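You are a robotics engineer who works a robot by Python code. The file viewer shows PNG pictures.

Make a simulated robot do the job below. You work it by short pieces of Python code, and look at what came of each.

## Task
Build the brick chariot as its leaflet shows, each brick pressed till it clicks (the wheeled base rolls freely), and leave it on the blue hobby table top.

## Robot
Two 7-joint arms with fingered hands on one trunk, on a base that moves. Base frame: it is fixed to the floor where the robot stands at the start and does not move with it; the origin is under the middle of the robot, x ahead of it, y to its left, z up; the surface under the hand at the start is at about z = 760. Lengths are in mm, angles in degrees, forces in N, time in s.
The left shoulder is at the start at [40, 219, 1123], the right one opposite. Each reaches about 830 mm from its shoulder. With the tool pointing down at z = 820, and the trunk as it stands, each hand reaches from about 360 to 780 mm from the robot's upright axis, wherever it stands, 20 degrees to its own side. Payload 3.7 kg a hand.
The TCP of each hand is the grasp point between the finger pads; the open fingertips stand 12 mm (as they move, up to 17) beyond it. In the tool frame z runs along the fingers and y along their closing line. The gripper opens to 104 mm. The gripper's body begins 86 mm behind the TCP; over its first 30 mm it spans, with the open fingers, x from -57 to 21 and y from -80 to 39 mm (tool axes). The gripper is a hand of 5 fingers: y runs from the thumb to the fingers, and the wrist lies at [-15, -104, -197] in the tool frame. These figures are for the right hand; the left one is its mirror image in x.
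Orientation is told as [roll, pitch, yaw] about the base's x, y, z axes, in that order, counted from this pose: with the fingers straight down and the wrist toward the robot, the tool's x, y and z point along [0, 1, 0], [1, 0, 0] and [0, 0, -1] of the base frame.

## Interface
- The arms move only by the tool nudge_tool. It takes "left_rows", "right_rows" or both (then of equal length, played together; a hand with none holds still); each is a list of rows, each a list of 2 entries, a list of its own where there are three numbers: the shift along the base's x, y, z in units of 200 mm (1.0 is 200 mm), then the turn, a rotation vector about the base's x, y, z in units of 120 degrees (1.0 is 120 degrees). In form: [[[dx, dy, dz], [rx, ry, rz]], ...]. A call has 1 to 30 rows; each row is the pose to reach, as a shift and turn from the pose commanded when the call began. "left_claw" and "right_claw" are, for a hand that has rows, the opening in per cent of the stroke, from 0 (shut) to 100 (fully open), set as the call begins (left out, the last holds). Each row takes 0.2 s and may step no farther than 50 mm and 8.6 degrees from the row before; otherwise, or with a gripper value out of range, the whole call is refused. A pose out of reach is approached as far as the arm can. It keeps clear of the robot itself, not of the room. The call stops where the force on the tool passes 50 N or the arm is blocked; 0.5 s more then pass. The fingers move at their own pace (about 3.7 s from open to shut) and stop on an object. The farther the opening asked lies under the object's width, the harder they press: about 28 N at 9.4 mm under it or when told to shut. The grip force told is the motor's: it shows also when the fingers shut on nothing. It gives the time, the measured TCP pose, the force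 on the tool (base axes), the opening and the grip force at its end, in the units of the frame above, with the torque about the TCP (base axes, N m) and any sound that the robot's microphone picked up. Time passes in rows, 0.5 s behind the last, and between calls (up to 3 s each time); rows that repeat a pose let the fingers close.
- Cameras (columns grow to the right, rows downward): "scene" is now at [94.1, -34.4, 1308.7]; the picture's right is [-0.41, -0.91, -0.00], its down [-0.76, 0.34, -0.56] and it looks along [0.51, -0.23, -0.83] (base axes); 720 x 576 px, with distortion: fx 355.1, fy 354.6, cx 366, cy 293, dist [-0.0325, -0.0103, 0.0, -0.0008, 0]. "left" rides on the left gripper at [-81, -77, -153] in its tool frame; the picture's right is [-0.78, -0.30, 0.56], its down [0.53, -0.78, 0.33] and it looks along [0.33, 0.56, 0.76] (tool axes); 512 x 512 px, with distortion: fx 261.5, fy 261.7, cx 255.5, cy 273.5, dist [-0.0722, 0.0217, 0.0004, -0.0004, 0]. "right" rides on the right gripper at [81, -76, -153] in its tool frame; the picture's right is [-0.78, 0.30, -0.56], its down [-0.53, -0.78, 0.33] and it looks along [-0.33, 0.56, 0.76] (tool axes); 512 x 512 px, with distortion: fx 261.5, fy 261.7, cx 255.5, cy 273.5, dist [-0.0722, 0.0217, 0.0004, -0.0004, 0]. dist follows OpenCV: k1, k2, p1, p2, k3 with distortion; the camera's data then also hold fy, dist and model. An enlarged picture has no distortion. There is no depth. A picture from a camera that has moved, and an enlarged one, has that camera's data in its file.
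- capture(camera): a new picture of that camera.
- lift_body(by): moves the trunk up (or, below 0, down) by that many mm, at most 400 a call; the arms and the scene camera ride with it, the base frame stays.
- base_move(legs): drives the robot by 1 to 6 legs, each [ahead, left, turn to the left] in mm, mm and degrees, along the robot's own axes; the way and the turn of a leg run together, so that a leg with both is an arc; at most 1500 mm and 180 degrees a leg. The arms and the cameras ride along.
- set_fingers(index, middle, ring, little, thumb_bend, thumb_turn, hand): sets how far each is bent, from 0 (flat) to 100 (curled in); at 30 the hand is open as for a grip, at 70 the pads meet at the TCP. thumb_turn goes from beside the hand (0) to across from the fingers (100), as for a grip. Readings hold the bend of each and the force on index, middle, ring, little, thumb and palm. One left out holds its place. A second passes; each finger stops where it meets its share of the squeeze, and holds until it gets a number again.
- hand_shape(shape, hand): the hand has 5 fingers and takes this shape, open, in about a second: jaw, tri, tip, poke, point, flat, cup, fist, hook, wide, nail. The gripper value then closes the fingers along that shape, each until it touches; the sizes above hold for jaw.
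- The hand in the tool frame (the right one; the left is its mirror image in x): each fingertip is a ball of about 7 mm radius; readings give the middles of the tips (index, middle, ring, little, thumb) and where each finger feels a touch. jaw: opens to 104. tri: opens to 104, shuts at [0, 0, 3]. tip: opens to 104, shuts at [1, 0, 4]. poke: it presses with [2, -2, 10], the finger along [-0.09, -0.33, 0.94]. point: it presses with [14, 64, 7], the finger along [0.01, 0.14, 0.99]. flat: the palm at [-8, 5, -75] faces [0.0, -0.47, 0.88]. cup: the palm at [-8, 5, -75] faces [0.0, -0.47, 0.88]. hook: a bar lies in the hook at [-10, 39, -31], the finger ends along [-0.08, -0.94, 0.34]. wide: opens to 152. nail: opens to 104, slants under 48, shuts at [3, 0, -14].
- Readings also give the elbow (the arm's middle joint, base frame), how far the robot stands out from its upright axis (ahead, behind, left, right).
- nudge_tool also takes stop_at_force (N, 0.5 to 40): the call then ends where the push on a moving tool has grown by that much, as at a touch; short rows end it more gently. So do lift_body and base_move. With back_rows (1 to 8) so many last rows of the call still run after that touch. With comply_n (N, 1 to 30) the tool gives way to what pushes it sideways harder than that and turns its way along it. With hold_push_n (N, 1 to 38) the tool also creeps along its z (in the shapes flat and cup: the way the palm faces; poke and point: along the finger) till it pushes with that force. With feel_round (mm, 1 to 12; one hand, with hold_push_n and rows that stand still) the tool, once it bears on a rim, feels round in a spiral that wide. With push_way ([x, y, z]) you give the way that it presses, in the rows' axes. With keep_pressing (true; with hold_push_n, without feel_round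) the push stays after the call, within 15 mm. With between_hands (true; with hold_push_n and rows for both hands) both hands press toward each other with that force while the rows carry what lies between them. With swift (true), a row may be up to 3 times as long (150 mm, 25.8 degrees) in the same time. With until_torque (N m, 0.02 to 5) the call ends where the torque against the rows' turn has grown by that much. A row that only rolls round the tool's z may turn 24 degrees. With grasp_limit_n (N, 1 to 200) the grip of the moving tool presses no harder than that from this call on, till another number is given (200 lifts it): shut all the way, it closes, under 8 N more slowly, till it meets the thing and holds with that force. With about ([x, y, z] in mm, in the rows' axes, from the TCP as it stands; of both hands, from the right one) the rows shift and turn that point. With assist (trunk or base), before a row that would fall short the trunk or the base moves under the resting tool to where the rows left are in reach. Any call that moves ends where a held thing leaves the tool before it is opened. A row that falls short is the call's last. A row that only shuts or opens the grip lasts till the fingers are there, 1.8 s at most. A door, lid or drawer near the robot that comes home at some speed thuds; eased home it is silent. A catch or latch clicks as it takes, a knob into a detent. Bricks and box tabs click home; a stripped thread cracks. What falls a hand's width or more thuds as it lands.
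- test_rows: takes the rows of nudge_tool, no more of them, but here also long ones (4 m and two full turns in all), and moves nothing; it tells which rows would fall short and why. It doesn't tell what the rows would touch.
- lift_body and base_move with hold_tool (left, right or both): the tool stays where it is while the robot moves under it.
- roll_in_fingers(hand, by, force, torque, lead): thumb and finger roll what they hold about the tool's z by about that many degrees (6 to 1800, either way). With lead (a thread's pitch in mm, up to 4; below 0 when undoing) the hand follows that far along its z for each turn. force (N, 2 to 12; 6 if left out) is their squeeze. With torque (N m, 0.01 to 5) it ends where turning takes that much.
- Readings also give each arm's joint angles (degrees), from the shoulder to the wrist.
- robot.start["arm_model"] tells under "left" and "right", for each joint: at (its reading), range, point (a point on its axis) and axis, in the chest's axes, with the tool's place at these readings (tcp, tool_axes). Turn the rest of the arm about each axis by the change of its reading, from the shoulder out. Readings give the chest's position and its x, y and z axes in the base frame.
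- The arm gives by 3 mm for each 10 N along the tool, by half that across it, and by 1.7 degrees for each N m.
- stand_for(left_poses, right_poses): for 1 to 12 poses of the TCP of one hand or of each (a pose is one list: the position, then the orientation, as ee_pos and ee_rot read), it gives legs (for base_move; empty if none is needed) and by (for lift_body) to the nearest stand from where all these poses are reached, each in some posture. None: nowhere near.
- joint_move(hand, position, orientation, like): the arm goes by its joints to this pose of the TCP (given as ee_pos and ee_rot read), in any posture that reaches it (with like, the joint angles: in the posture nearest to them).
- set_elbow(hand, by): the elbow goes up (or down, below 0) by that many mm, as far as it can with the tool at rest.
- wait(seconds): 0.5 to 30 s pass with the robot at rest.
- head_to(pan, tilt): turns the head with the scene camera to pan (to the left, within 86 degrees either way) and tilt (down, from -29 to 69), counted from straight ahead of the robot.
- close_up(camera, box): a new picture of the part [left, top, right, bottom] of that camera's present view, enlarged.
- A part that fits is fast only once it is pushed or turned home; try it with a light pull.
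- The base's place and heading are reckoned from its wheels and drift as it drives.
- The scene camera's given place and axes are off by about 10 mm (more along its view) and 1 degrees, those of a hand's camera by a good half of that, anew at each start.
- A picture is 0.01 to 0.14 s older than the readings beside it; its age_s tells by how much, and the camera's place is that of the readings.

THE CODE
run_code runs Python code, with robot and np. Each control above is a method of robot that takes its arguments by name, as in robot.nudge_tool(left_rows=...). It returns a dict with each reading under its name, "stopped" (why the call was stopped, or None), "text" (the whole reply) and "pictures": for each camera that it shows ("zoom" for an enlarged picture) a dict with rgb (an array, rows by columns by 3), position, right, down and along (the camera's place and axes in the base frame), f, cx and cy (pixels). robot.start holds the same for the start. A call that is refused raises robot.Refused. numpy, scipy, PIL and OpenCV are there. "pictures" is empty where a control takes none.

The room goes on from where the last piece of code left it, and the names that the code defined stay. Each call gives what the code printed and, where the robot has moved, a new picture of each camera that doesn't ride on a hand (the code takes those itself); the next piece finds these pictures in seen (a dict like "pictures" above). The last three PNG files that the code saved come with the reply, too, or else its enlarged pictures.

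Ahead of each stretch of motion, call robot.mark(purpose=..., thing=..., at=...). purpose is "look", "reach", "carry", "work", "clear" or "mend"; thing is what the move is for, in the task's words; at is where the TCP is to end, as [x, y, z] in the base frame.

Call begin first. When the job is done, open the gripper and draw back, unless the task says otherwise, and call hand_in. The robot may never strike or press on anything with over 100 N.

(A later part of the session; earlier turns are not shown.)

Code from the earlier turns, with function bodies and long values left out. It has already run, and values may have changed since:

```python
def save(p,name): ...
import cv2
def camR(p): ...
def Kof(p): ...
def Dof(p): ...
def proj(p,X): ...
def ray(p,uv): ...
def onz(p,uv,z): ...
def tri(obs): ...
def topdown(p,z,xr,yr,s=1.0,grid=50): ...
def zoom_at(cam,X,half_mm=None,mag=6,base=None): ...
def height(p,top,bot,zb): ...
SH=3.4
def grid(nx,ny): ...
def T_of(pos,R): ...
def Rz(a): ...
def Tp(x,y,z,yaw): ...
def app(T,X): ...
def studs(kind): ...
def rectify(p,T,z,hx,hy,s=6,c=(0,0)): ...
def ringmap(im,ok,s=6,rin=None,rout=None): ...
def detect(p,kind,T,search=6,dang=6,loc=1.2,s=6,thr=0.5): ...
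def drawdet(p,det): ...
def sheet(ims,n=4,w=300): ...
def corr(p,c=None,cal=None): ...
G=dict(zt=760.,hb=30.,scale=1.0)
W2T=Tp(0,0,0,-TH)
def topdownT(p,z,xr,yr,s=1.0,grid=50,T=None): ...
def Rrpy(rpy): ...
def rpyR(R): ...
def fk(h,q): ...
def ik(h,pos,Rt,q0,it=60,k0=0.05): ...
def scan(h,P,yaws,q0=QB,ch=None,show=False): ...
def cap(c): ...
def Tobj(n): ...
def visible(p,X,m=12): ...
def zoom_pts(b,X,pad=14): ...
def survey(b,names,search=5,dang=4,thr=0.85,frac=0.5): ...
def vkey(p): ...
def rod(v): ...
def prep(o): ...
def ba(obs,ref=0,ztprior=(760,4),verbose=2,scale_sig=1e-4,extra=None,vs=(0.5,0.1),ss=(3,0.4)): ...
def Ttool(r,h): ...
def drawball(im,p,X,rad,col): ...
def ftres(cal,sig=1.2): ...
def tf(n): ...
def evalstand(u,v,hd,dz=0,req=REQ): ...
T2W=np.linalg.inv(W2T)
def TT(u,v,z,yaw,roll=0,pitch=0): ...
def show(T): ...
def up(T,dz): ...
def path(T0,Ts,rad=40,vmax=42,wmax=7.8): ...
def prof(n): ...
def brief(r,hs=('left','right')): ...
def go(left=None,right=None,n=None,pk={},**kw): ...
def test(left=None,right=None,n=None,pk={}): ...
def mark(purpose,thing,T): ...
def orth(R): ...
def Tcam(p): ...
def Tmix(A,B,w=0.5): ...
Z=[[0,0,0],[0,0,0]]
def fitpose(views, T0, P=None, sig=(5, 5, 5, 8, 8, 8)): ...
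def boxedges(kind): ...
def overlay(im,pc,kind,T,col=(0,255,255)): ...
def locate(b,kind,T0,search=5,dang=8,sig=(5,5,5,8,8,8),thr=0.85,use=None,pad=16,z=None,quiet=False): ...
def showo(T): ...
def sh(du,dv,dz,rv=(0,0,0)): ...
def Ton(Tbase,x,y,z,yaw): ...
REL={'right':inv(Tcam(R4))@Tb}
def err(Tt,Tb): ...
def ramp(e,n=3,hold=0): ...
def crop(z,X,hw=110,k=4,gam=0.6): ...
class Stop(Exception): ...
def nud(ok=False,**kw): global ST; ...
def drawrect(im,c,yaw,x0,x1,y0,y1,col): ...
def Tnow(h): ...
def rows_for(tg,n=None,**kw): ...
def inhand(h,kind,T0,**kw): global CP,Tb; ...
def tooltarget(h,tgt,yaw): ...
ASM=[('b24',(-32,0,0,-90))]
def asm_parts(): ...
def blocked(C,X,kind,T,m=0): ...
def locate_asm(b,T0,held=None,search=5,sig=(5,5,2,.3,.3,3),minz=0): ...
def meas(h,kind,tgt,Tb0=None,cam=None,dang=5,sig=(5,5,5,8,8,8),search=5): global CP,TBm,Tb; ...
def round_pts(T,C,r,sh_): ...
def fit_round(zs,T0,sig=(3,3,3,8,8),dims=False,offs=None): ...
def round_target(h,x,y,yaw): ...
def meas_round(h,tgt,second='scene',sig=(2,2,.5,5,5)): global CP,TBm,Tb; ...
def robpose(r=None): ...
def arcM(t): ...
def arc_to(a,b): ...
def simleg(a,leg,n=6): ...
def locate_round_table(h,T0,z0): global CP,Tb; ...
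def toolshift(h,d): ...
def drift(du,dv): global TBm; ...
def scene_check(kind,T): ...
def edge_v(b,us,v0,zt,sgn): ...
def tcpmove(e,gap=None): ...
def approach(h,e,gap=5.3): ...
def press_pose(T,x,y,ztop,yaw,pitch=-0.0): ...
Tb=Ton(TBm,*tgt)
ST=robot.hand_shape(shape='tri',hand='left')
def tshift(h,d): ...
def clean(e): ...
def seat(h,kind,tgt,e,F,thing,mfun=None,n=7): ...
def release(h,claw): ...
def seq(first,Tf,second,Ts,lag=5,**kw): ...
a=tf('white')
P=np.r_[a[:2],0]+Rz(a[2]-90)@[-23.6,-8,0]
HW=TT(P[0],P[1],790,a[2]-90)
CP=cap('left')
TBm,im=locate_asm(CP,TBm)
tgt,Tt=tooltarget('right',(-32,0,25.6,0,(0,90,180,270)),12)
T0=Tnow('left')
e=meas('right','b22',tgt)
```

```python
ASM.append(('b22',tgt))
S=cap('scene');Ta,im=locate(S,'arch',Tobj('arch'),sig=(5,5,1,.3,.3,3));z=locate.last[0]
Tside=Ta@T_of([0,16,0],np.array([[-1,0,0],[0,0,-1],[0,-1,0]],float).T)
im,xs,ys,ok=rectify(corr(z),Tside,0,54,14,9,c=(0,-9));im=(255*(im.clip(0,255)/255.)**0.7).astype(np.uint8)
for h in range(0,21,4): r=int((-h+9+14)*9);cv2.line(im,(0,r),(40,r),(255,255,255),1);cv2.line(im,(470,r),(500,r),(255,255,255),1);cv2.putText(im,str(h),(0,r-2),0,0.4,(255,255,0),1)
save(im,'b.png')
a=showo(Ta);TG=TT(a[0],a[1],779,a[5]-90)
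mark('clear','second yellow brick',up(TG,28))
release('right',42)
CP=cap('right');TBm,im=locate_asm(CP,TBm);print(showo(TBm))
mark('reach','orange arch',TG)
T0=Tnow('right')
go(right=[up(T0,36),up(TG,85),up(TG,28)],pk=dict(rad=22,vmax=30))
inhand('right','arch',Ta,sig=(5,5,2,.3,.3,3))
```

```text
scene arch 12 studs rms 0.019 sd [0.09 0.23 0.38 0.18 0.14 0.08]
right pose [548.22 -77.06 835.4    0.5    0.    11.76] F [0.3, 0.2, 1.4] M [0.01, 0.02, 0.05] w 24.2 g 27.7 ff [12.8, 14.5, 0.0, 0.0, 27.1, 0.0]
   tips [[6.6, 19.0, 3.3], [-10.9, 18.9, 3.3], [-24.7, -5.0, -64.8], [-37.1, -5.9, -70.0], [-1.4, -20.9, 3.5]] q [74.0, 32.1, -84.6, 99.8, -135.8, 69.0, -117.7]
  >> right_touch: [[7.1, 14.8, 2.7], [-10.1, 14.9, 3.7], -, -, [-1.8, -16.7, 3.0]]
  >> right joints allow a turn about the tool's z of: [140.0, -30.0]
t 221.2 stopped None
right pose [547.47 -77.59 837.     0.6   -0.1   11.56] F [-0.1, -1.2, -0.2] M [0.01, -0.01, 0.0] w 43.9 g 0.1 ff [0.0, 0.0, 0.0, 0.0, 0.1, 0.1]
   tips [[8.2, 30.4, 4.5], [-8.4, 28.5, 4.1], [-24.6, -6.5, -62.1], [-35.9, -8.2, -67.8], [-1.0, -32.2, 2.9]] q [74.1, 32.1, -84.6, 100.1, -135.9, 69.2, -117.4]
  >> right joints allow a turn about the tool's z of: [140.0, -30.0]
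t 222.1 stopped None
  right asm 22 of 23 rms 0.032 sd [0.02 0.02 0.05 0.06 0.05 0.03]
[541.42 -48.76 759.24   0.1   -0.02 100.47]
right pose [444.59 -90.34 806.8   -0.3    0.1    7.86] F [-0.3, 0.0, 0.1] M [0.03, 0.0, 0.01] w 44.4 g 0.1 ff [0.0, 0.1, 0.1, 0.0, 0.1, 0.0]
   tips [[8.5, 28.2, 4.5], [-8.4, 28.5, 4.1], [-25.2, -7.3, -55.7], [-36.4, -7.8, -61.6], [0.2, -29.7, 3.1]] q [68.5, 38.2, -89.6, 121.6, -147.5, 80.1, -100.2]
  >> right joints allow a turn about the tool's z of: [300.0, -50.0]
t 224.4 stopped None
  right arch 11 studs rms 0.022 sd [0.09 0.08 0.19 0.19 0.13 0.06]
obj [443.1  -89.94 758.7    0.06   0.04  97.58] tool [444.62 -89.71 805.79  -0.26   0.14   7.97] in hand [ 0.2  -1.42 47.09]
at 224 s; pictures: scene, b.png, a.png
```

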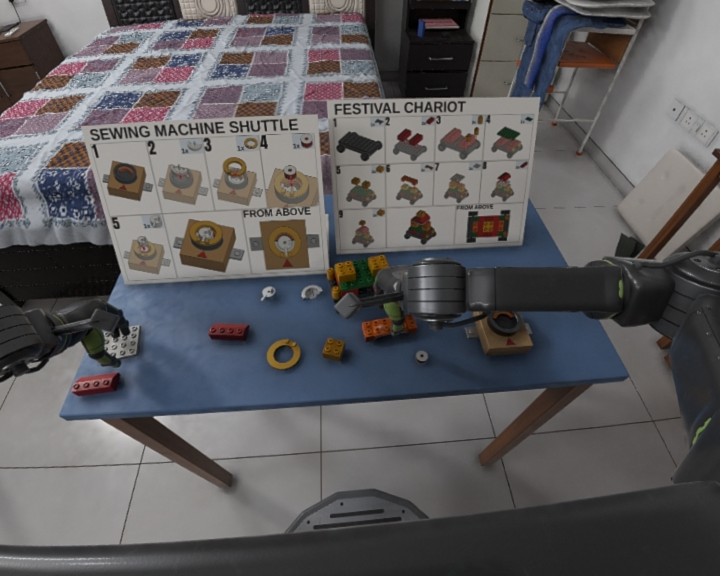

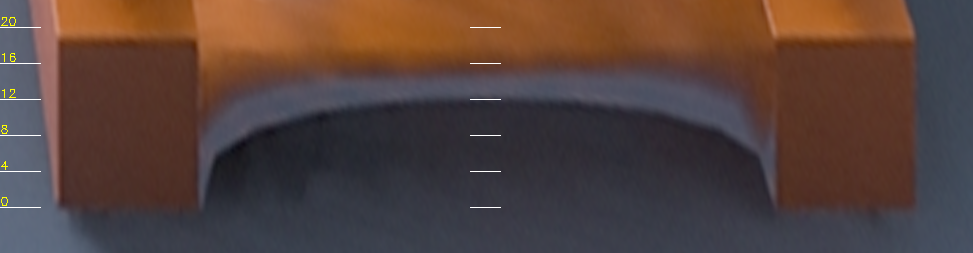

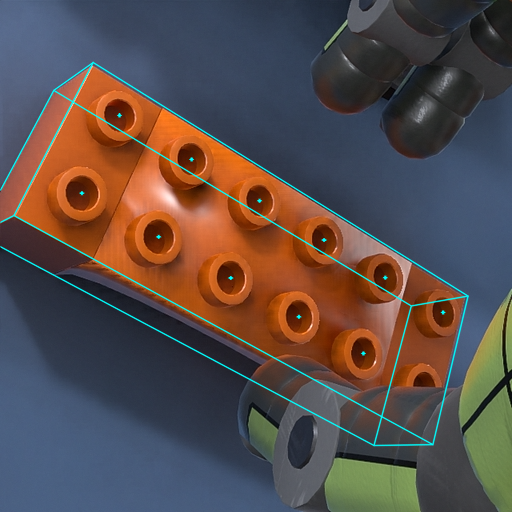

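```python
d=toolshift('right',REL['right'][:3,3]-[0,-0.9,19.4])
nud(right_rows=ramp([*d,0.3,-1.3,-0.4],4))
inhand('right','arch',Tb,sig=(5,5,2,.3,.3,3))
d=toolshift('right',REL['right'][:3,3]-[0,-1.0,19.4]);print(d);assert abs(d).max()<3
nud(right_rows=[sh(*(0.8*d))]*5,right_claw=0,grasp_limit_n=22)
inhand('right','arch',Tb)
```

```text
right pose [443.28 -92.93 778.9   -0.    -0.9    7.56] F [0.4, 0.0, -0.3] M [0.02, -0.03, -0.01] w 44.4 g 0.1 ff [0.0, 0.1, 0.0, 0.0, 0.0, 0.1]
   tips [[8.5, 28.2, 4.5], [-8.4, 28.5, 4.1], [-25.2, -7.3, -55.7], [-36.4, -7.8, -61.6], [0.2, -29.7, 3.1]] q [65.3, 38.2, -91.6, 120.1, -152.9, 77.8, -98.2]
  >> right joints allow a turn about the tool's z of: [300.0, -50.0]
t 225.6 stopped None
  right arch 10 studs rms 0.024 sd [0.1  0.09 0.17 0.17 0.13 0.08]
obj [443.08 -92.11 759.58  -0.02  -0.01  97.61] tool [443.41 -92.74 780.21  -0.13  -0.83   7.52] in hand [ 0.71 -0.55 20.62]
[ 0.37  0.77 -1.22]
right pose [443.78 -92.83 778.4   -0.    -0.9    7.56] F [-0.3, -0.6, -0.5] M [0.0, -0.02, 0.01] w 27.1 g 22.3 ff [9.8, 9.9, 0.0, 0.0, 19.6, 0.0]
   tips [[8.2, 20.0, 4.1], [-9.4, 20.5, 4.2], [-24.2, -7.1, -58.9], [-36.0, -8.2, -65.1], [0.2, -20.1, 2.1]] q [65.3, 38.2, -91.7, 120.0, -153.0, 77.6, -98.3]
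  >> left_mean force: [-0.08, 0.06, 0.06]
  >> right_mean force: [-0.09, 0.03, 0.16]
  >> right_touch: [[7.9, 15.9, 3.9], [-8.4, 16.8, 3.2], -, -, [-0.5, -15.9, 3.4]]
  >> right joints allow a turn about the tool's z of: [300.0, -50.0]
t 227.0 stopped None
  right arch 10 studs rms 0.032 sd [0.1  0.1  0.18 0.19 0.15 0.09]
obj [442.94 -92.09 760.86  -0.58   1.57  96.6 ] tool [443.87 -92.61 779.67  -0.11  -0.82   7.53] in hand [ 0.67 -1.12 18.79]
at 227 s; pictures: scene, a.png
```

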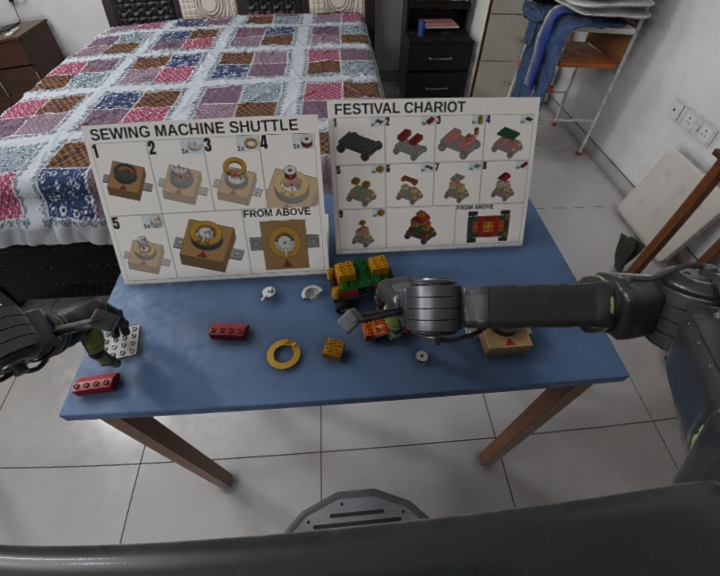

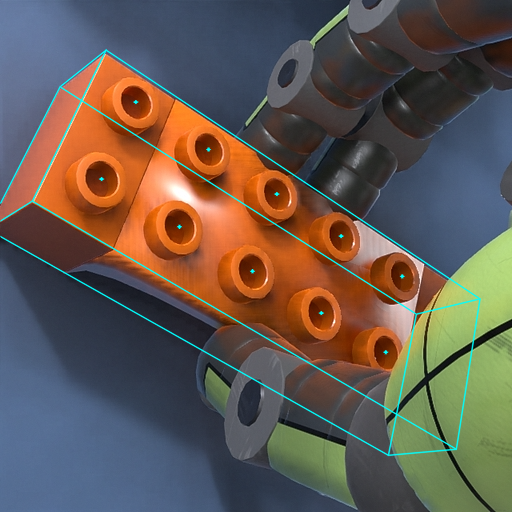

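```python
S=cap('scene');TBm,im=locate_asm(S,TBm,sig=(5,5,1,.3,.3,3));print(showo(TBm))
tgt,Tt=tooltarget('right',(0,0,44.8,0,(0,180)),11);print(tgt,show(Tt))
mark('carry','orange arch',Tt)
T0=Tnow('right');A=T0.copy();A[:3,3]+=T2W[:3,:3]@[-4,3,112]
go(right=[A,up(Tt,32),up(Tt,10)],pk=dict(rad=26,vmax=30))
e=meas('right','arch',tgt)
```

```text
scene asm 23 of 26 rms 0.033 sd [0.04 0.14 0.16 0.05 0.04 0.03]
[541.86 -48.53 760.86   0.     0.04 100.47]
(0, 0, 44.8, 0) [542.39 -49.21 856.21   0.27  -2.41  11.37]
right pose [544.05 -46.95 866.5    0.5   -2.7   10.96] F [-0.3, -0.4, 0.0] M [0.0, -0.03, -0.02] w 24.6 g 21.9 ff [9.6, 10.9, 0.0, 0.1, 20.5, 0.0]
   tips [[9.1, 19.4, 3.8], [-8.3, 19.8, 4.3], [-25.3, -4.2, -66.5], [-37.2, -4.8, -71.4], [0.4, -21.9, 2.5]] q [76.6, 28.5, -84.2, 102.4, -137.6, 73.8, -112.8]
  >> right_touch: [[8.5, 15.7, 3.7], [-8.7, 15.4, 4.0], -, -, [0.3, -15.1, 2.5]]
  >> right joints allow a turn about the tool's z of: [140.0, -40.0]
t 229.5 stopped None
  right arch 10 studs rms 0.044 sd [0.1  0.11 0.18 0.19 0.15 0.08]
  right asm 11 of 11 rms 0.028 sd [0.03 0.03 0.09 0.09 0.07 0.03]
ERR [ -1.14  -2.11 -10.32  -0.98   0.73  -0.61] base [541.47 -47.31 760.39   0.1    0.07 100.5 ] in hand [[ 1.2  -1.27 19.09]] tool [543.29 -46.6  866.36   0.46  -2.79  11.15]
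at 229 s; pictures: scene, a.png
```

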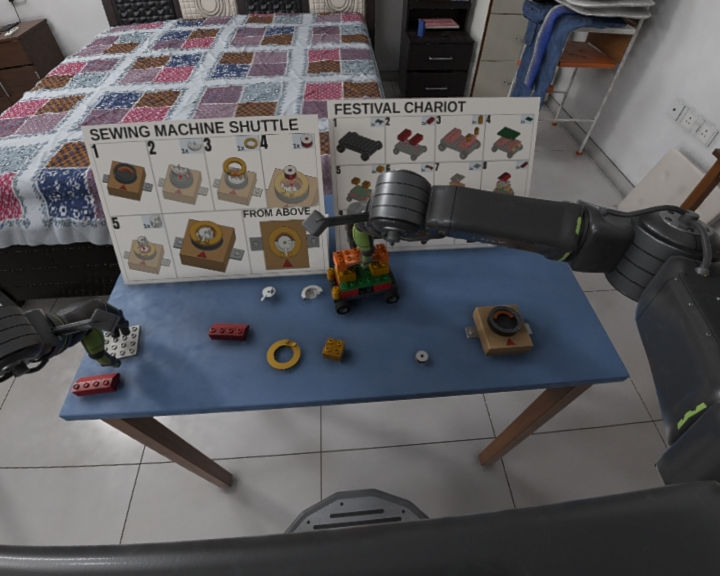

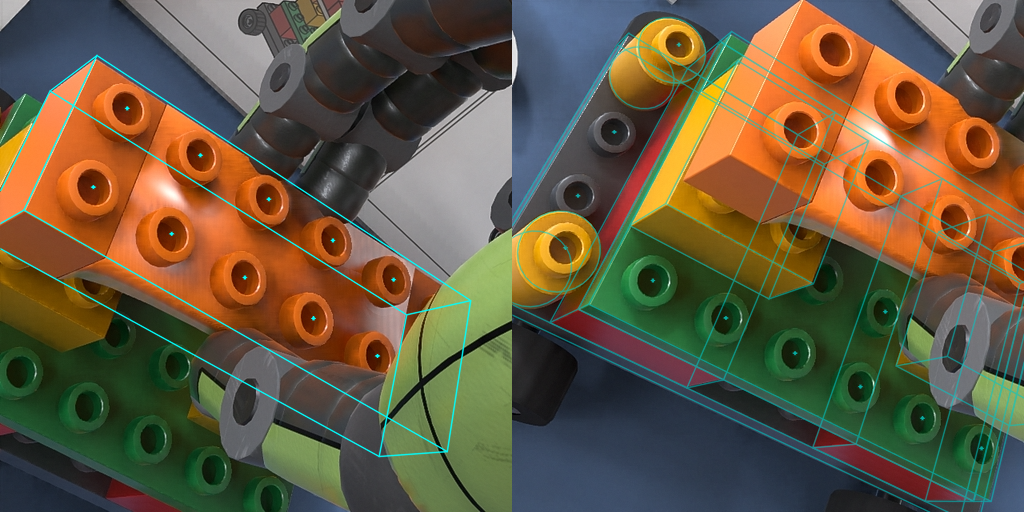

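```python
e=seat('right','arch',tgt,e,22,'orange arch')
```

```text
right pose [541.84 -48.41 862.2   -0.2   -2.    10.56] F [0.1, 0.1, -0.4] M [0.03, -0.02, 0.0] w 24.6 g 21.5 ff [9.5, 11.0, 0.1, 0.0, 20.6, 0.0]
   tips [[9.1, 19.4, 3.8], [-8.3, 19.8, 4.3], [-25.3, -4.2, -66.5], [-37.2, -4.8, -71.4], [0.4, -21.9, 2.5]] q [76.6, 28.0, -84.5, 101.8, -137.4, 74.7, -112.8]
  >> right_touch: [[9.1, 15.9, 4.0], [-7.8, 14.5, 4.1], -, -, [-0.2, -16.6, 2.7]]
  >> right joints allow a turn about the tool's z of: [140.0, -40.0]
t 230.2 stopped None
  right arch 10 studs rms 0.044 sd [0.1  0.11 0.18 0.19 0.15 0.08]
  right asm 9 of 10 rms 0.032 sd [0.04 0.04 0.11 0.09 0.07 0.04]
ERR [-0.2  -0.86 -6.29 -0.05  0.17 -0.17] base [542.18 -48.94 760.33   0.07   0.21 100.42] in hand [[ 1.2  -1.27 19.08]] tool [543.48 -49.13 862.27  -0.34  -1.94  10.65]
right pose [542.5  -47.38 853.6    0.    -2.8   10.56] F [-2.6, 0.4, 18.8] M [-0.01, 0.01, 0.01] w 26.0 g 22.2 ff [9.8, 12.0, 0.0, 0.1, 23.6, 0.0]
   tips [[8.9, 19.3, 2.3], [-7.6, 19.0, 3.2], [-25.3, -4.2, -66.5], [-37.2, -4.8, -71.4], [-0.3, -21.0, 1.4]] q [75.3, 28.0, -85.2, 101.3, -139.4, 73.0, -112.2]
  >> left_mean force: [-0.18, 0.19, -0.15]
  >> right_mean force: [-2.11, 0.76, 14.74]
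  >> right_touch: [[9.2, 14.5, 3.6], [-7.8, 15.4, 2.7], -, -, [-0.4, -16.9, 2.2]]
  >> right joints allow a turn about the tool's z of: [140.0, -40.0]
  >> heard: click
t 231.8 stopped None
  right arch 9 studs rms 0.021 sd [0.1  0.11 0.18 0.21 0.15 0.08]
  right asm 8 of 10 rms 0.031 sd [0.04 0.05 0.14 0.1  0.09 0.05]
ERR [-0.14  0.04  0.24  0.09  0.14 -0.02] base [542.05 -46.16 761.41   0.07   0.05 100.45] in hand [[ 1.11 -2.16 16.18]] tool [543.76 -47.11 853.98  -0.1   -2.95  10.71]
at 232 s; pictures: scene, a.png
```

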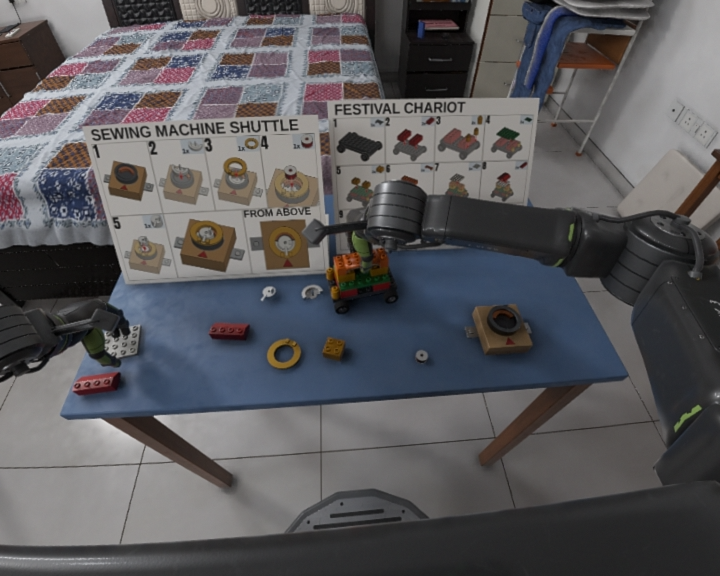

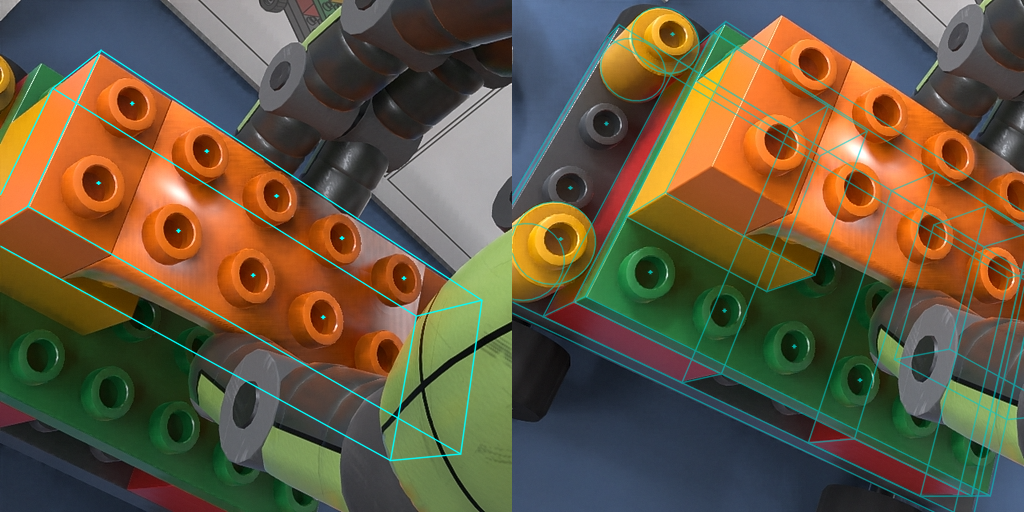

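```python
ASM.append(('arch',tgt))
PARKR=TT(470,-320,905,-40)
mark('clear','orange arch',PARKR)
release('right',44)
T0=Tnow('right')
go(right=[up(T0,48),PARKR],right_claw=80,grasp_limit_n=200,pk=dict(rad=22,vmax=36))
S=cap('scene');TBm,im=locate_asm(S,TBm,sig=(5,5,1,.3,.3,3));print(showo(TBm));save(im,'b.png')
inhand('left','white',Tobj('white'),sig=(5,5,2,.3,.3,3))
v,z=edge_v(S,[340,360,560,580],457,760.5,1);print(v)
save(CP,'c.png')
```

```text
right pose [542.38 -49.7  854.9   -0.2   -2.1   10.56] F [0.8, 0.3, 2.4] M [0.0, -0.05, 0.01] w 25.7 g 21.8 ff [9.4, 11.4, 0.0, 0.0, 19.9, 0.0]
   tips [[8.9, 19.3, 2.3], [-7.6, 19.0, 3.2], [-25.3, -4.2, -66.5], [-37.2, -4.8, -71.4], [-0.3, -21.0, 1.4]] q [75.8, 28.1, -85.1, 101.5, -138.6, 73.6, -112.4]
  >> right_touch: [[9.3, 15.0, 2.5], [-7.8, 14.8, 3.0], -, -, [0.5, -17.6, 2.9]]
  >> right joints allow a turn about the tool's z of: [140.0, -40.0]
t 232.6 stopped None
right pose [541.73 -49.43 854.6   -0.4   -1.9   10.56] F [0.6, 0.5, 0.7] M [-0.01, 0.03, 0.02] w 41.7 g 0.0 ff [0.1, 0.0, 0.0, 0.1, 0.1, 0.1]
   tips [[8.6, 29.1, 3.2], [-7.5, 27.7, 4.5], [-25.3, -6.1, -64.2], [-37.3, -5.8, -69.5], [-1.1, -28.7, 3.1]] q [75.8, 28.0, -85.2, 101.5, -138.3, 73.8, -112.4]
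  >> right joints allow a turn about the tool's z of: [140.0, -40.0]
t 233.5 stopped None
right pose [ 469.24 -320.38  905.5    -0.1    -0.2   -39.94] F [0.4, 0.4, -0.1] M [0.01, 0.02, 0.02] w 82.3 g 0.0 ff [0.0, 0.0, 0.0, 0.0, 0.0, 0.0]
   tips [[8.6, 47.7, 3.4], [-8.6, 48.9, 2.7], [-24.8, -6.8, -54.8], [-36.7, -8.3, -61.4], [-0.2, -50.3, 2.8]] q [77.2, 63.1, -78.2, 122.0, -131.8, 97.9, -85.3]
  >> right joints allow a turn about the tool's z of: [280.0, -60.0]
t 236.8 stopped None
  scene asm 24 of 26 rms 0.042 sd [0.03 0.13 0.14 0.05 0.03 0.04]
[541.7  -48.74 760.98   0.01   0.07 100.49]
  left white 12 studs rms 0.063 sd [0.08 0.08 0.15 0.1  0.09 0.04]
obj [450.2  397.59 759.25   0.03  -0.18 101.24] tool [429.41 382.16 789.5   -0.25  -0.27  11.08] in hand [11.27 23.23 30.32]
[461.1 461.  460.7 461.3]
at 237 s; pictures: scene, b.png, a.png, c.png
```

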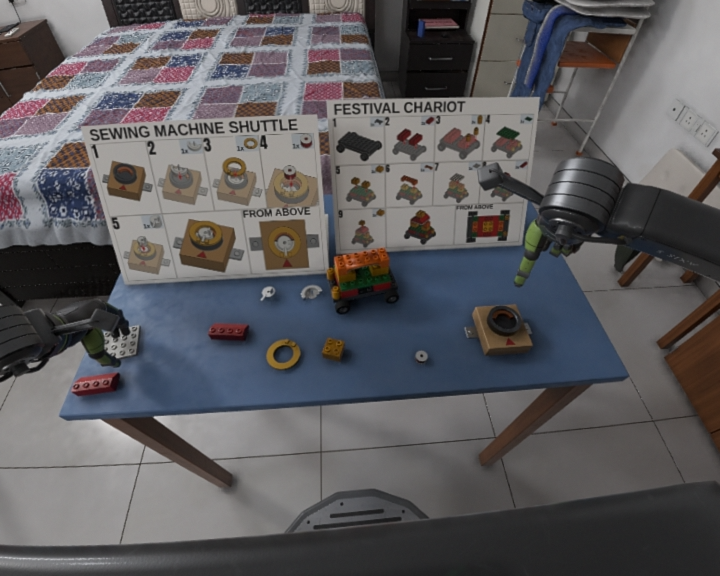

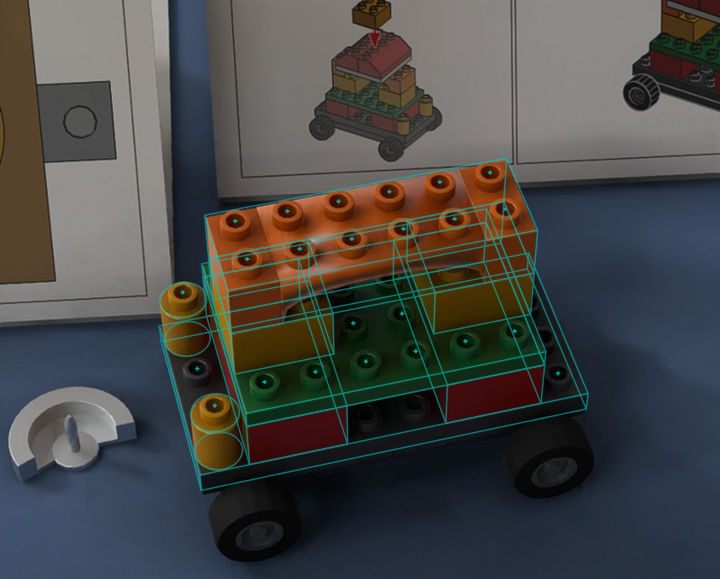

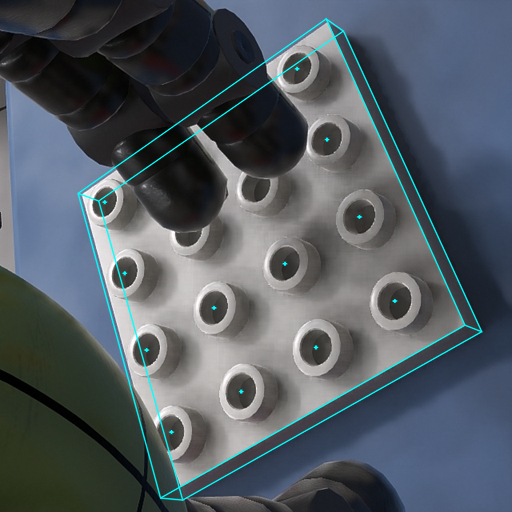

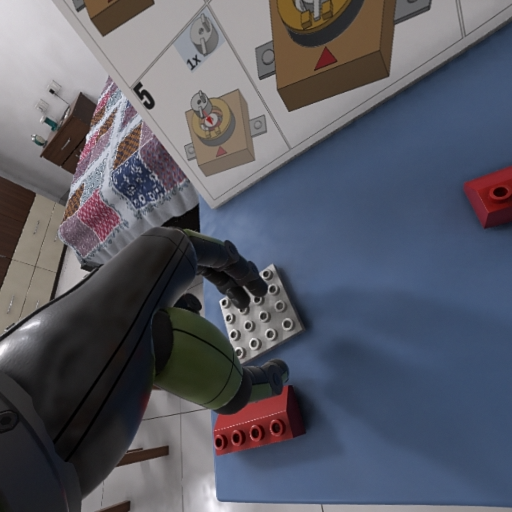

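```python
test(left=[TT(432,445,778,-3),TT(455,473,800,0),TT(455,473,766,0)])
d=toolshift('left',REL['left'][:3,3]-[7.6,21.5,25])
mark('work','white plate',TT(432,445,778,-3))
nud(left_rows=ramp([*d,0.2,0.2,0.1],3,1),left_claw=28)
inhand('left','white',Tb,sig=(5,5,2,.3,.3,3))
tp=np.array(ST['left_fingertips'])[:2].mean(0)
d=toolshift('left',REL['left'][:3,3]-[tp[0]+8,tp[1],22.5]);print(d);assert abs(d).max()<5
nud(left_rows=[sh(*d)]*5,hold_push_n=2,push_way=[0,0,-1])
inhand('left','white',Tb,sig=(5,5,2,.3,.3,3))
```

```text
5 rows
every row is in reach
left fingertips at the last pose, as now bent (base frame): [[627.0, 245.0, 762.0], [634.0, 261.0, 762.0], [606.0, 290.0, 822.0], [609.0, 301.0, 828.0], [574.0, 277.0, 763.0]]
left pose [429.85 387.16 783.8    0.2   -0.2   11.06] F [0.2, 0.8, 0.5] M [0.04, 0.01, 0.02] w 27.6 g 0.0 ff [0.0, 0.0, 0.1, 0.0, 0.0, 0.1]
   tips [[-8.2, 21.7, 4.8], [8.7, 21.3, 4.1], [24.9, -6.6, -55.3], [37.6, -7.9, -62.0], [-0.3, -22.6, 3.5]] q [78.0, 83.8, -105.0, 117.0, -142.2, 46.3, -111.2]
  >> left joints allow a turn about the tool's z of: [20.0, -320.0]
t 238.5 stopped None
  left white 10 studs rms 0.049 sd [0.08 0.08 0.16 0.13 0.1  0.06]
obj [450.85 398.74 758.66  -0.     0.07 101.17] tool [432.04 387.56 783.3    0.31  -0.19  11.  ] in hand [ 7.26 20.52 24.75]
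[-0.77 -1.15 -2.26]
left pose [429.38 386.2  778.3    0.2   -0.2   11.06] F [-0.2, -1.0, 1.5] M [0.0, 0.0, -0.02] w 29.2 g 0.1 ff [0.0, 1.0, 0.0, 0.0, 0.2, 0.0]
   tips [[-8.2, 21.7, 4.8], [8.7, 21.3, 4.1], [24.9, -6.6, -55.3], [37.6, -7.9, -62.0], [-0.3, -22.6, 3.5]] q [77.1, 83.5, -105.3, 116.6, -143.6, 45.7, -110.0]
  >> left_mean force: [-0.13, -0.31, 0.19]
  >> left_touch: [-, [13.2, 19.6, 11.2], -, -, -]
  >> right_mean force: [0.01, -0.09, 0.18]
  >> left joints allow a turn about the tool's z of: [20.0, -320.0]
t 240.0 stopped None
  left white 11 studs rms 0.091 sd [0.1  0.1  0.18 0.11 0.1  0.05]
obj [450.23 399.48 759.48   0.04  -0.04 101.21] tool [430.3  387.48 778.3    0.3   -0.28  11.04] in hand [ 7.86 21.77 18.97]
at 240 s; pictures: scene, a.png
```

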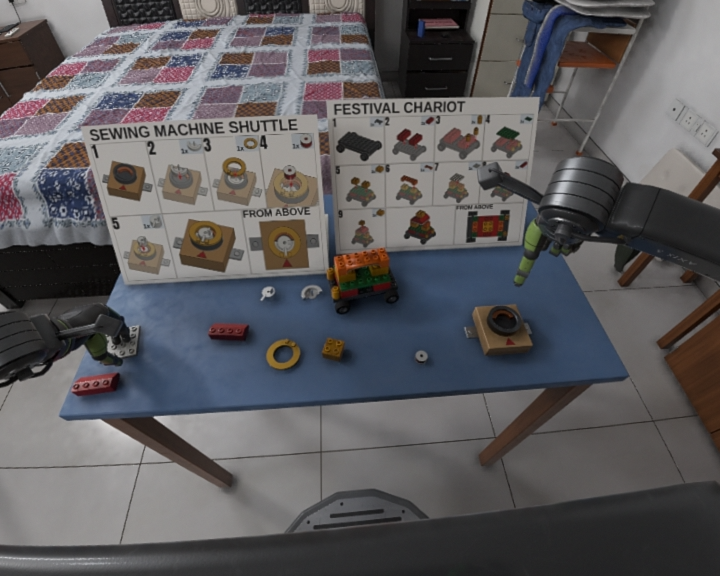

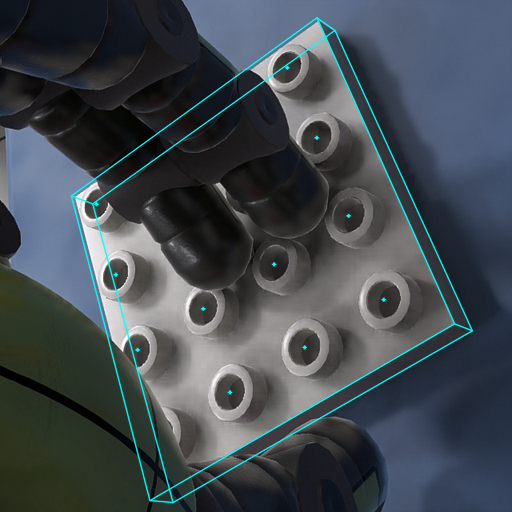

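```python
def slide(h,e,fs): 
    rows=[]
    for f in fs:
        d=tcpmove(np.array(e)*f);rows.append(sh(*d[:3],d[3:]))
    return rows
nud(left_rows=slide('left',[12,44,0,0,0,-13.5],(.06,.2,.4,.6,.78,.92,1)),hold_push_n=1.5,push_way=[0,0,-1])
inhand('left','white',Tnow('left')@REL['left'],sig=(5,5,2,1,1,5),search=6)
v,z=edge_v(CP,[350,530,560],461,Tb[2,3],1);print(v-showo(Tb)[1])
```

```text
left pose [438.8  436.25 778.9    0.    -0.2   -2.04] F [-0.2, 0.0, 0.2] M [-0.03, 0.01, 0.01] w 29.0 g 0.1 ff [0.0, 0.2, 0.0, 0.1, 0.0, 0.0]
   tips [[-9.2, 20.8, 3.9], [8.7, 21.3, 4.1], [24.9, -6.6, -55.3], [37.6, -7.9, -62.0], [-0.3, -22.6, 3.5]] q [78.4, 86.9, -105.4, 104.9, -119.6, 30.0, -147.1]
  >> left joints allow a turn about the tool's z of: [0.0, -340.0]
t 241.9 stopped None
  left white 11 studs rms 0.081 sd [0.09 0.1  0.17 0.12 0.11 0.05]
obj [462.03 443.   759.69   0.07  -0.01  89.49] tool [439.95 436.57 778.36   0.1   -0.31  -2.17] in hand [ 7.23 21.72 18.8 ]
[19.3 15.5 18.3]
at 242 s; pictures: scene, a.png
```

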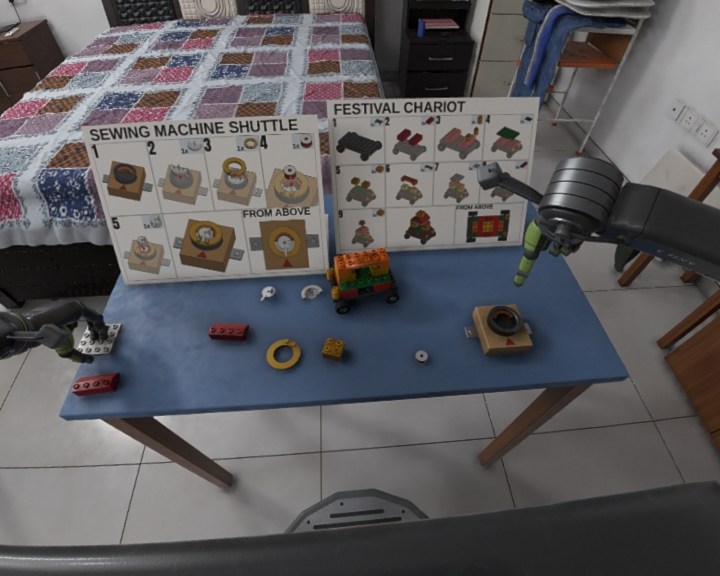

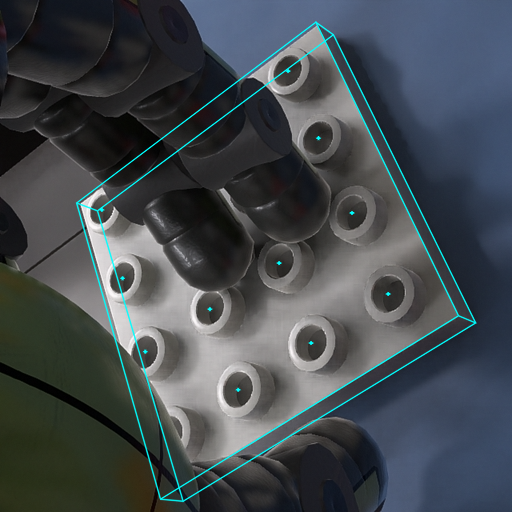

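```python
nud(left_rows=[sh(0,4,0),sh(0,8.5,0),sh(0,10.3,0),sh(0,10.3,0),sh(0,10.3,8),sh(0,10.3,20)])
inhand('left','white',Tb@Tp(10,0,0,0),sig=(5,5,2,1,1,5),search=6)
b=showo(Tb);v,z=edge_v(CP,[350,540,560],461,Tb[2,3],1);print(v-b[1])
P=app(W2T@Tb,[19,0,0])[0];TG=TT(P[0],P[1],765.5,b[5]-90,0,-0.9)
mark('reach','white plate',TG)
ST=robot.hand_shape(shape='tip',hand='left')
go(left=[up(TG,26)],n=5,left_claw=72)
inhand('left','white',Tb,sig=(5,5,2,.3,.3,5))
```

```text
left pose [438.96 446.82 796.6    0.    -0.1   -2.04] F [0.0, -0.6, -0.3] M [-0.02, 0.0, 0.03] w 28.0 g 0.2 ff [0.0, 0.0, 0.0, 0.0, 0.0, 0.0]
   tips [[-8.5, 21.1, 3.8], [8.7, 21.3, 4.1], [24.9, -6.6, -55.3], [37.6, -7.9, -62.0], [-0.3, -22.6, 3.5]] q [79.8, 88.7, -103.2, 105.0, -114.0, 32.4, -153.1]
  >> left joints allow a turn about the tool's z of: [0.0, -340.0]
t 243.6 stopped None
  left white 11 studs rms 0.073 sd [0.08 0.08 0.15 0.15 0.13 0.06]
obj [462.97 453.32 758.19   0.14   0.06  88.26] tool [440.1  446.39 795.68   0.2   -0.3   -2.08] in hand [ 7.63 22.4  37.63]
[9.18 3.88 9.88]
left pose [461.37 474.97 791.9   -0.1   -0.6   -2.14] F [1.0, -0.1, 0.3] M [-0.02, -0.02, -0.01] w 78.2 g 0.0 ff [0.0, 0.1, 0.0, 0.0, 0.0, 0.0]
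   tips [[-0.4, 44.1, 5.0], [8.9, -4.2, -46.5], [25.0, -6.6, -54.6], [36.2, -8.1, -61.6], [-0.6, -46.0, 3.4]] q [79.1, 85.4, -102.8, 95.7, -104.1, 29.7, -163.8]
  >> left joints allow a turn about the tool's z of: [0.0, 0.0]
t 246.0 stopped None
  left white 16 studs rms 0.014 sd [0.04 0.05 0.12 0.1  0.1  0.04]
obj [462.69 453.86 759.48   0.02  -0.02  88.17] tool [462.26 474.52 790.41  -0.03  -0.56  -2.18] in hand [-20.62   0.92  30.96]
at 246 s; pictures: scene, a.png
```

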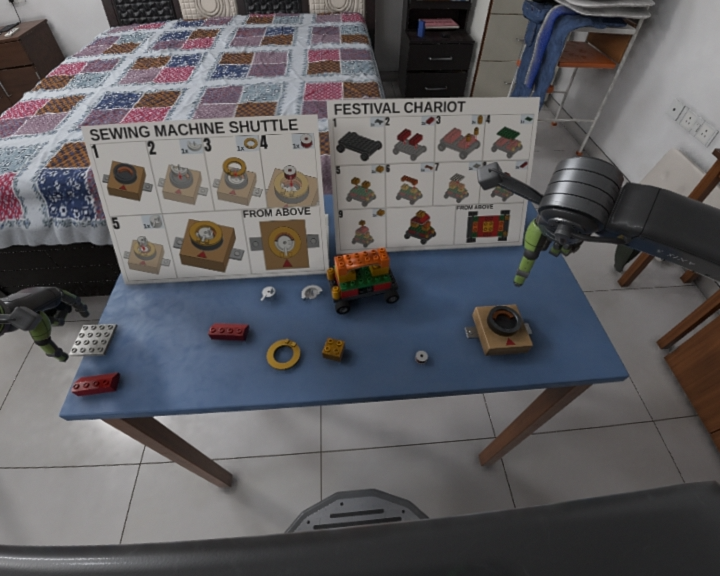

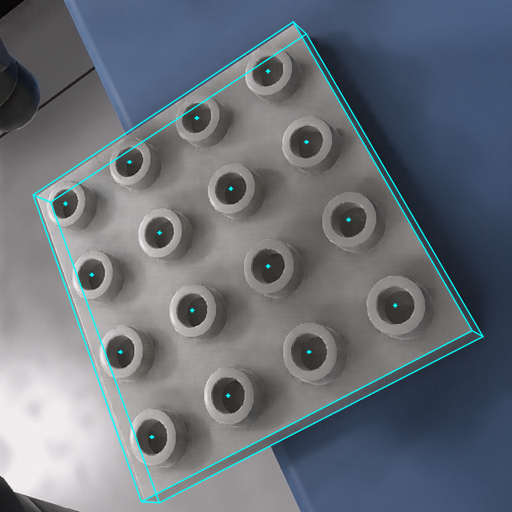

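```python
print(app(W2T,onz(corr(locate.last[0]),[(271,447),(130,131),(66,0)],Tb[2,3])))
d=toolshift('left',REL['left'][:3,3]-[-19.6,-0.8,6.4])
nud(left_rows=ramp([*d,0,-0.4,0.4],5),stop_at_force=4)
inhand('left','white',Tb,sig=(5,5,2,.3,.3,5))
```

```text
[[430.79 463.09 759.48]
 [498.44 461.73 759.48]
 [536.61 462.18 759.48]]
left pose [463.83 472.96 767.2   -0.2   -1.1   -1.64] F [-0.1, 0.3, 0.5] M [0.02, 0.0, 0.01] w 78.2 g 0.0 ff [0.0, 0.0, 0.0, 0.1, 0.1, 0.1]
   tips [[-0.4, 44.1, 5.0], [8.9, -4.2, -46.5], [25.0, -6.6, -54.6], [36.2, -8.1, -61.6], [-0.6, -46.0, 3.4]] q [76.2, 83.3, -104.0, 93.8, -107.6, 25.3, -159.7]
  >> left joints allow a turn about the tool's z of: [0.0, 0.0]
t 247.5 stopped None
  left white 16 studs rms 0.024 sd [0.04 0.05 0.1  0.09 0.1  0.04]
obj [463.39 453.2  760.11   0.04   0.07  88.09] tool [466.28 472.58 768.09  -0.04  -1.06  -1.73] in hand [-19.45  -2.46   7.94]
at 247 s; pictures: scene, a.png
```

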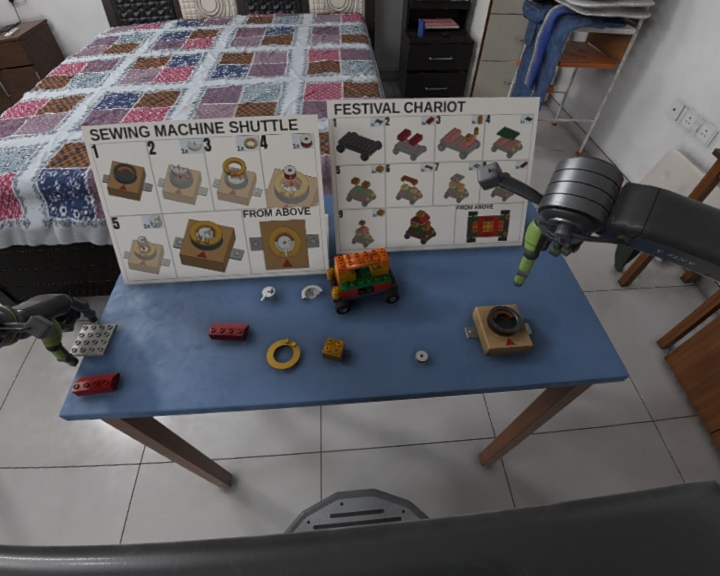

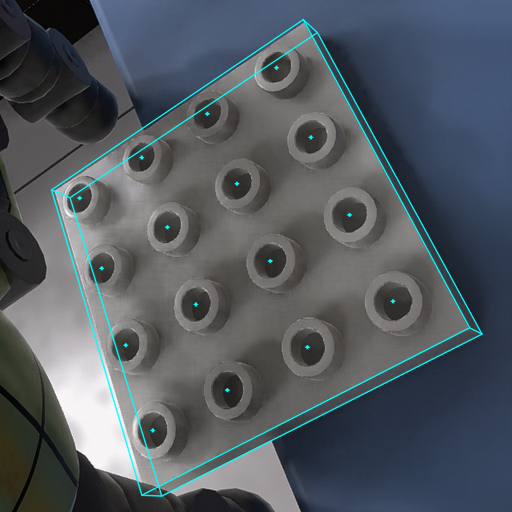

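```python
import inspect
print(REL['left'][:3,3], SH, G)
d=toolshift('left',REL['left'][:3,3]-[-19.5,-0.8,5.8]);print(d)
nud(left_rows=ramp(d,2))
inhand('left','white',Tb,sig=(4,4,1,1,1,4))
save(CP['rgb'],'b.png')
```

```text
[-19.45  -2.46   7.94] 3.4 {'zt': np.float64(760.4557736300949), 'hb': np.float64(31.844845619114405), 'scale': np.float64(0.9985274705293928)}
[-1.62  0.1  -2.17]
left pose [462.53 471.66 765.3   -0.1   -1.1   -1.64] F [0.0, -0.4, 0.3] M [-0.02, -0.02, 0.02] w 78.2 g 0.0 ff [0.0, 0.0, 0.0, 0.0, 0.0, 0.0]
   tips [[-0.4, 44.1, 5.0], [8.9, -4.2, -46.5], [25.0, -6.6, -54.6], [36.2, -8.1, -61.6], [-0.6, -46.0, 3.4]] q [75.8, 83.3, -104.2, 93.7, -107.9, 24.8, -159.5]
  >> left joints allow a turn about the tool's z of: [0.0, 0.0]
t 248.2 stopped None
  left white 16 studs rms 0.027 sd [0.04 0.05 0.1  0.1  0.1  0.04]
obj [461.9  452.47 759.2   -0.02   0.01  88.11] tool [463.62 472.62 764.04  -0.02  -1.09  -1.69] in hand [-20.19  -1.21   4.83]
at 248 s; pictures: scene, a.png, b.png
```

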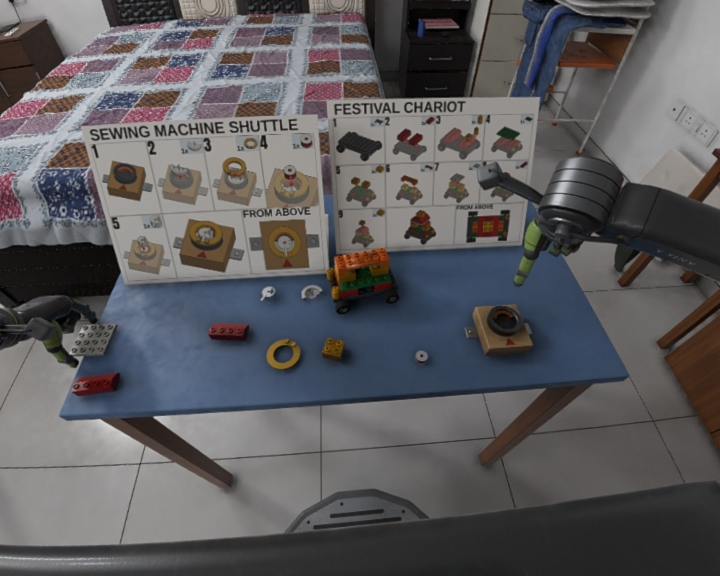

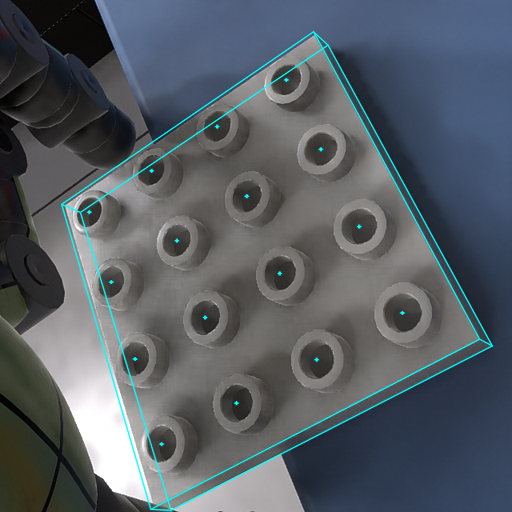

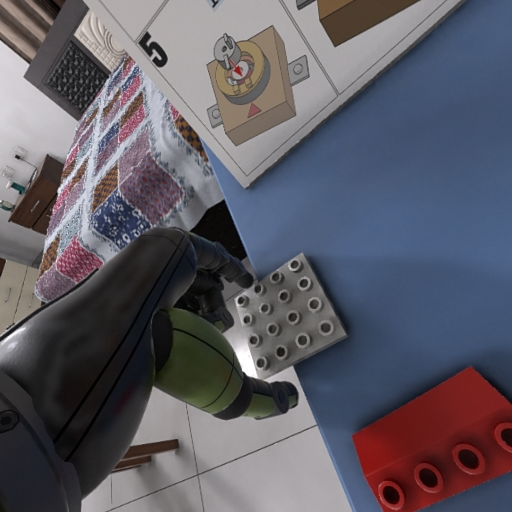

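```python
nud(left_rows=[sh(-0.2,0,0.5)]*6,left_claw=0,grasp_limit_n=15)
inhand('left','white',Tb,sig=(4,4,4,6,6,4))
save(CP['rgb'],'b.png')
print(ST['text'])
```

```text
left pose [463.02 472.84 764.9   -0.2   -1.1   -1.64] F [-0.4, -0.5, -0.1] M [0.0, -0.01, 0.01] w 57.2 g 15.1 ff [14.3, 0.1, 0.0, 0.0, 14.3, 0.0]
   tips [[1.0, 37.4, 3.9], [8.6, -1.9, -58.8], [25.4, -6.6, -63.6], [36.7, -5.9, -70.4], [0.2, -36.5, 3.6]] q [75.8, 83.4, -104.1, 93.9, -108.1, 24.9, -159.4]
  >> left_mean force: [0.05, -0.07, 0.25]
  >> left_touch: [[1.4, 32.7, 4.6], -, -, -, [0.1, -31.0, 3.5]]
  >> right_mean force: [0.12, 0.09, -0.13]
  >> left joints allow a turn about the tool's z of: [0.0, 0.0]
t 250.7 stopped None
  left white 16 studs rms 0.023 sd [0.04 0.05 0.1  0.1  0.1  0.04]
obj [463.55 453.36 761.4    1.26  -0.47  88.01] tool [463.75 473.25 765.74  -0.01  -1.14  -1.71] in hand [-19.89   0.31   4.35]
time: 250.7
left_ee_pos: [609.0, 259.0, 764.9]
left_ee_rot: [-0.2, -1.1, -24.2]
left_force: [-0.4, -0.5, -0.1]
left_mean force: [0.05, -0.07, 0.25]
left_moment: [0.0, -0.01, 0.01]
left_grip_width: 57.2
left_gripper_force: 15.1
left_shape: tip
left_bend: [47.0, 100.0, 100.0, 100.0, 49.0, 100.0]
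left_finger forces: [14.3, 0.1, 0.0, 0.0, 14.3, 0.0]
left_fingertips: [[1.0, 37.4, 3.9], [8.6, -1.9, -58.8], [25.4, -6.6, -63.6], [36.7, -5.9, -70.4], [0.2, -36.5, 3.6]]
left_touch: [[1.4, 32.7, 4.6], -, -, -, [0.1, -31.0, 3.5]]
left_joint angles: [75.8, 83.4, -104.1, 93.9, -108.1, 24.9, -159.4]
left_elbow: [290.2, 445.1, 1101.2]
right_ee_pos: [310.9, -475.4, 905.9]
right_ee_rot: [-0.1, -0.2, -62.5]
right_force: [-0.9, 0.2, -0.2]
right_mean force: [0.12, 0.09, -0.13]
right_moment: [0.0, 0.0, 0.01]
right_grip_width: 82.3
right_gripper_force: 0.0
right_shape: tri
right_bend: [38.0, 38.0, 95.0, 96.0, 38.0, 99.0]
right_finger forces: [0.1, 0.0, 0.1, 0.0, 0.0, 0.1]
right_fingertips: [[8.6, 47.7, 3.4], [-8.6, 48.9, 2.7], [-24.8, -6.8, -54.8], [-36.7, -8.3, -61.4], [-0.2, -50.3, 2.8]]
right_joint angles: [77.3, 63.0, -78.2, 122.0, -131.8, 97.9, -85.2]
right_elbow: [1.2, -544.2, 1090.3]
left joints allow a turn about the tool's z of: [0.0, 0.0]
trunk travel left (down, up): [-356.0, 115.0]
robot x, y, heading: [1.1, -11.6, -22.5]
stands out: [518.0, 371.0, 589.0, 561.0]
chest position: [5.3, -12.4, 1118.2]
chest axes: [[0.9254, -0.379, -0.0011], [0.379, 0.9254, -0.0007], [0.0013, 0.0002, 1.0]]
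head pan, tilt: [-4.1, 52.0]
at 251 s; pictures: scene, a.png, b.png
```

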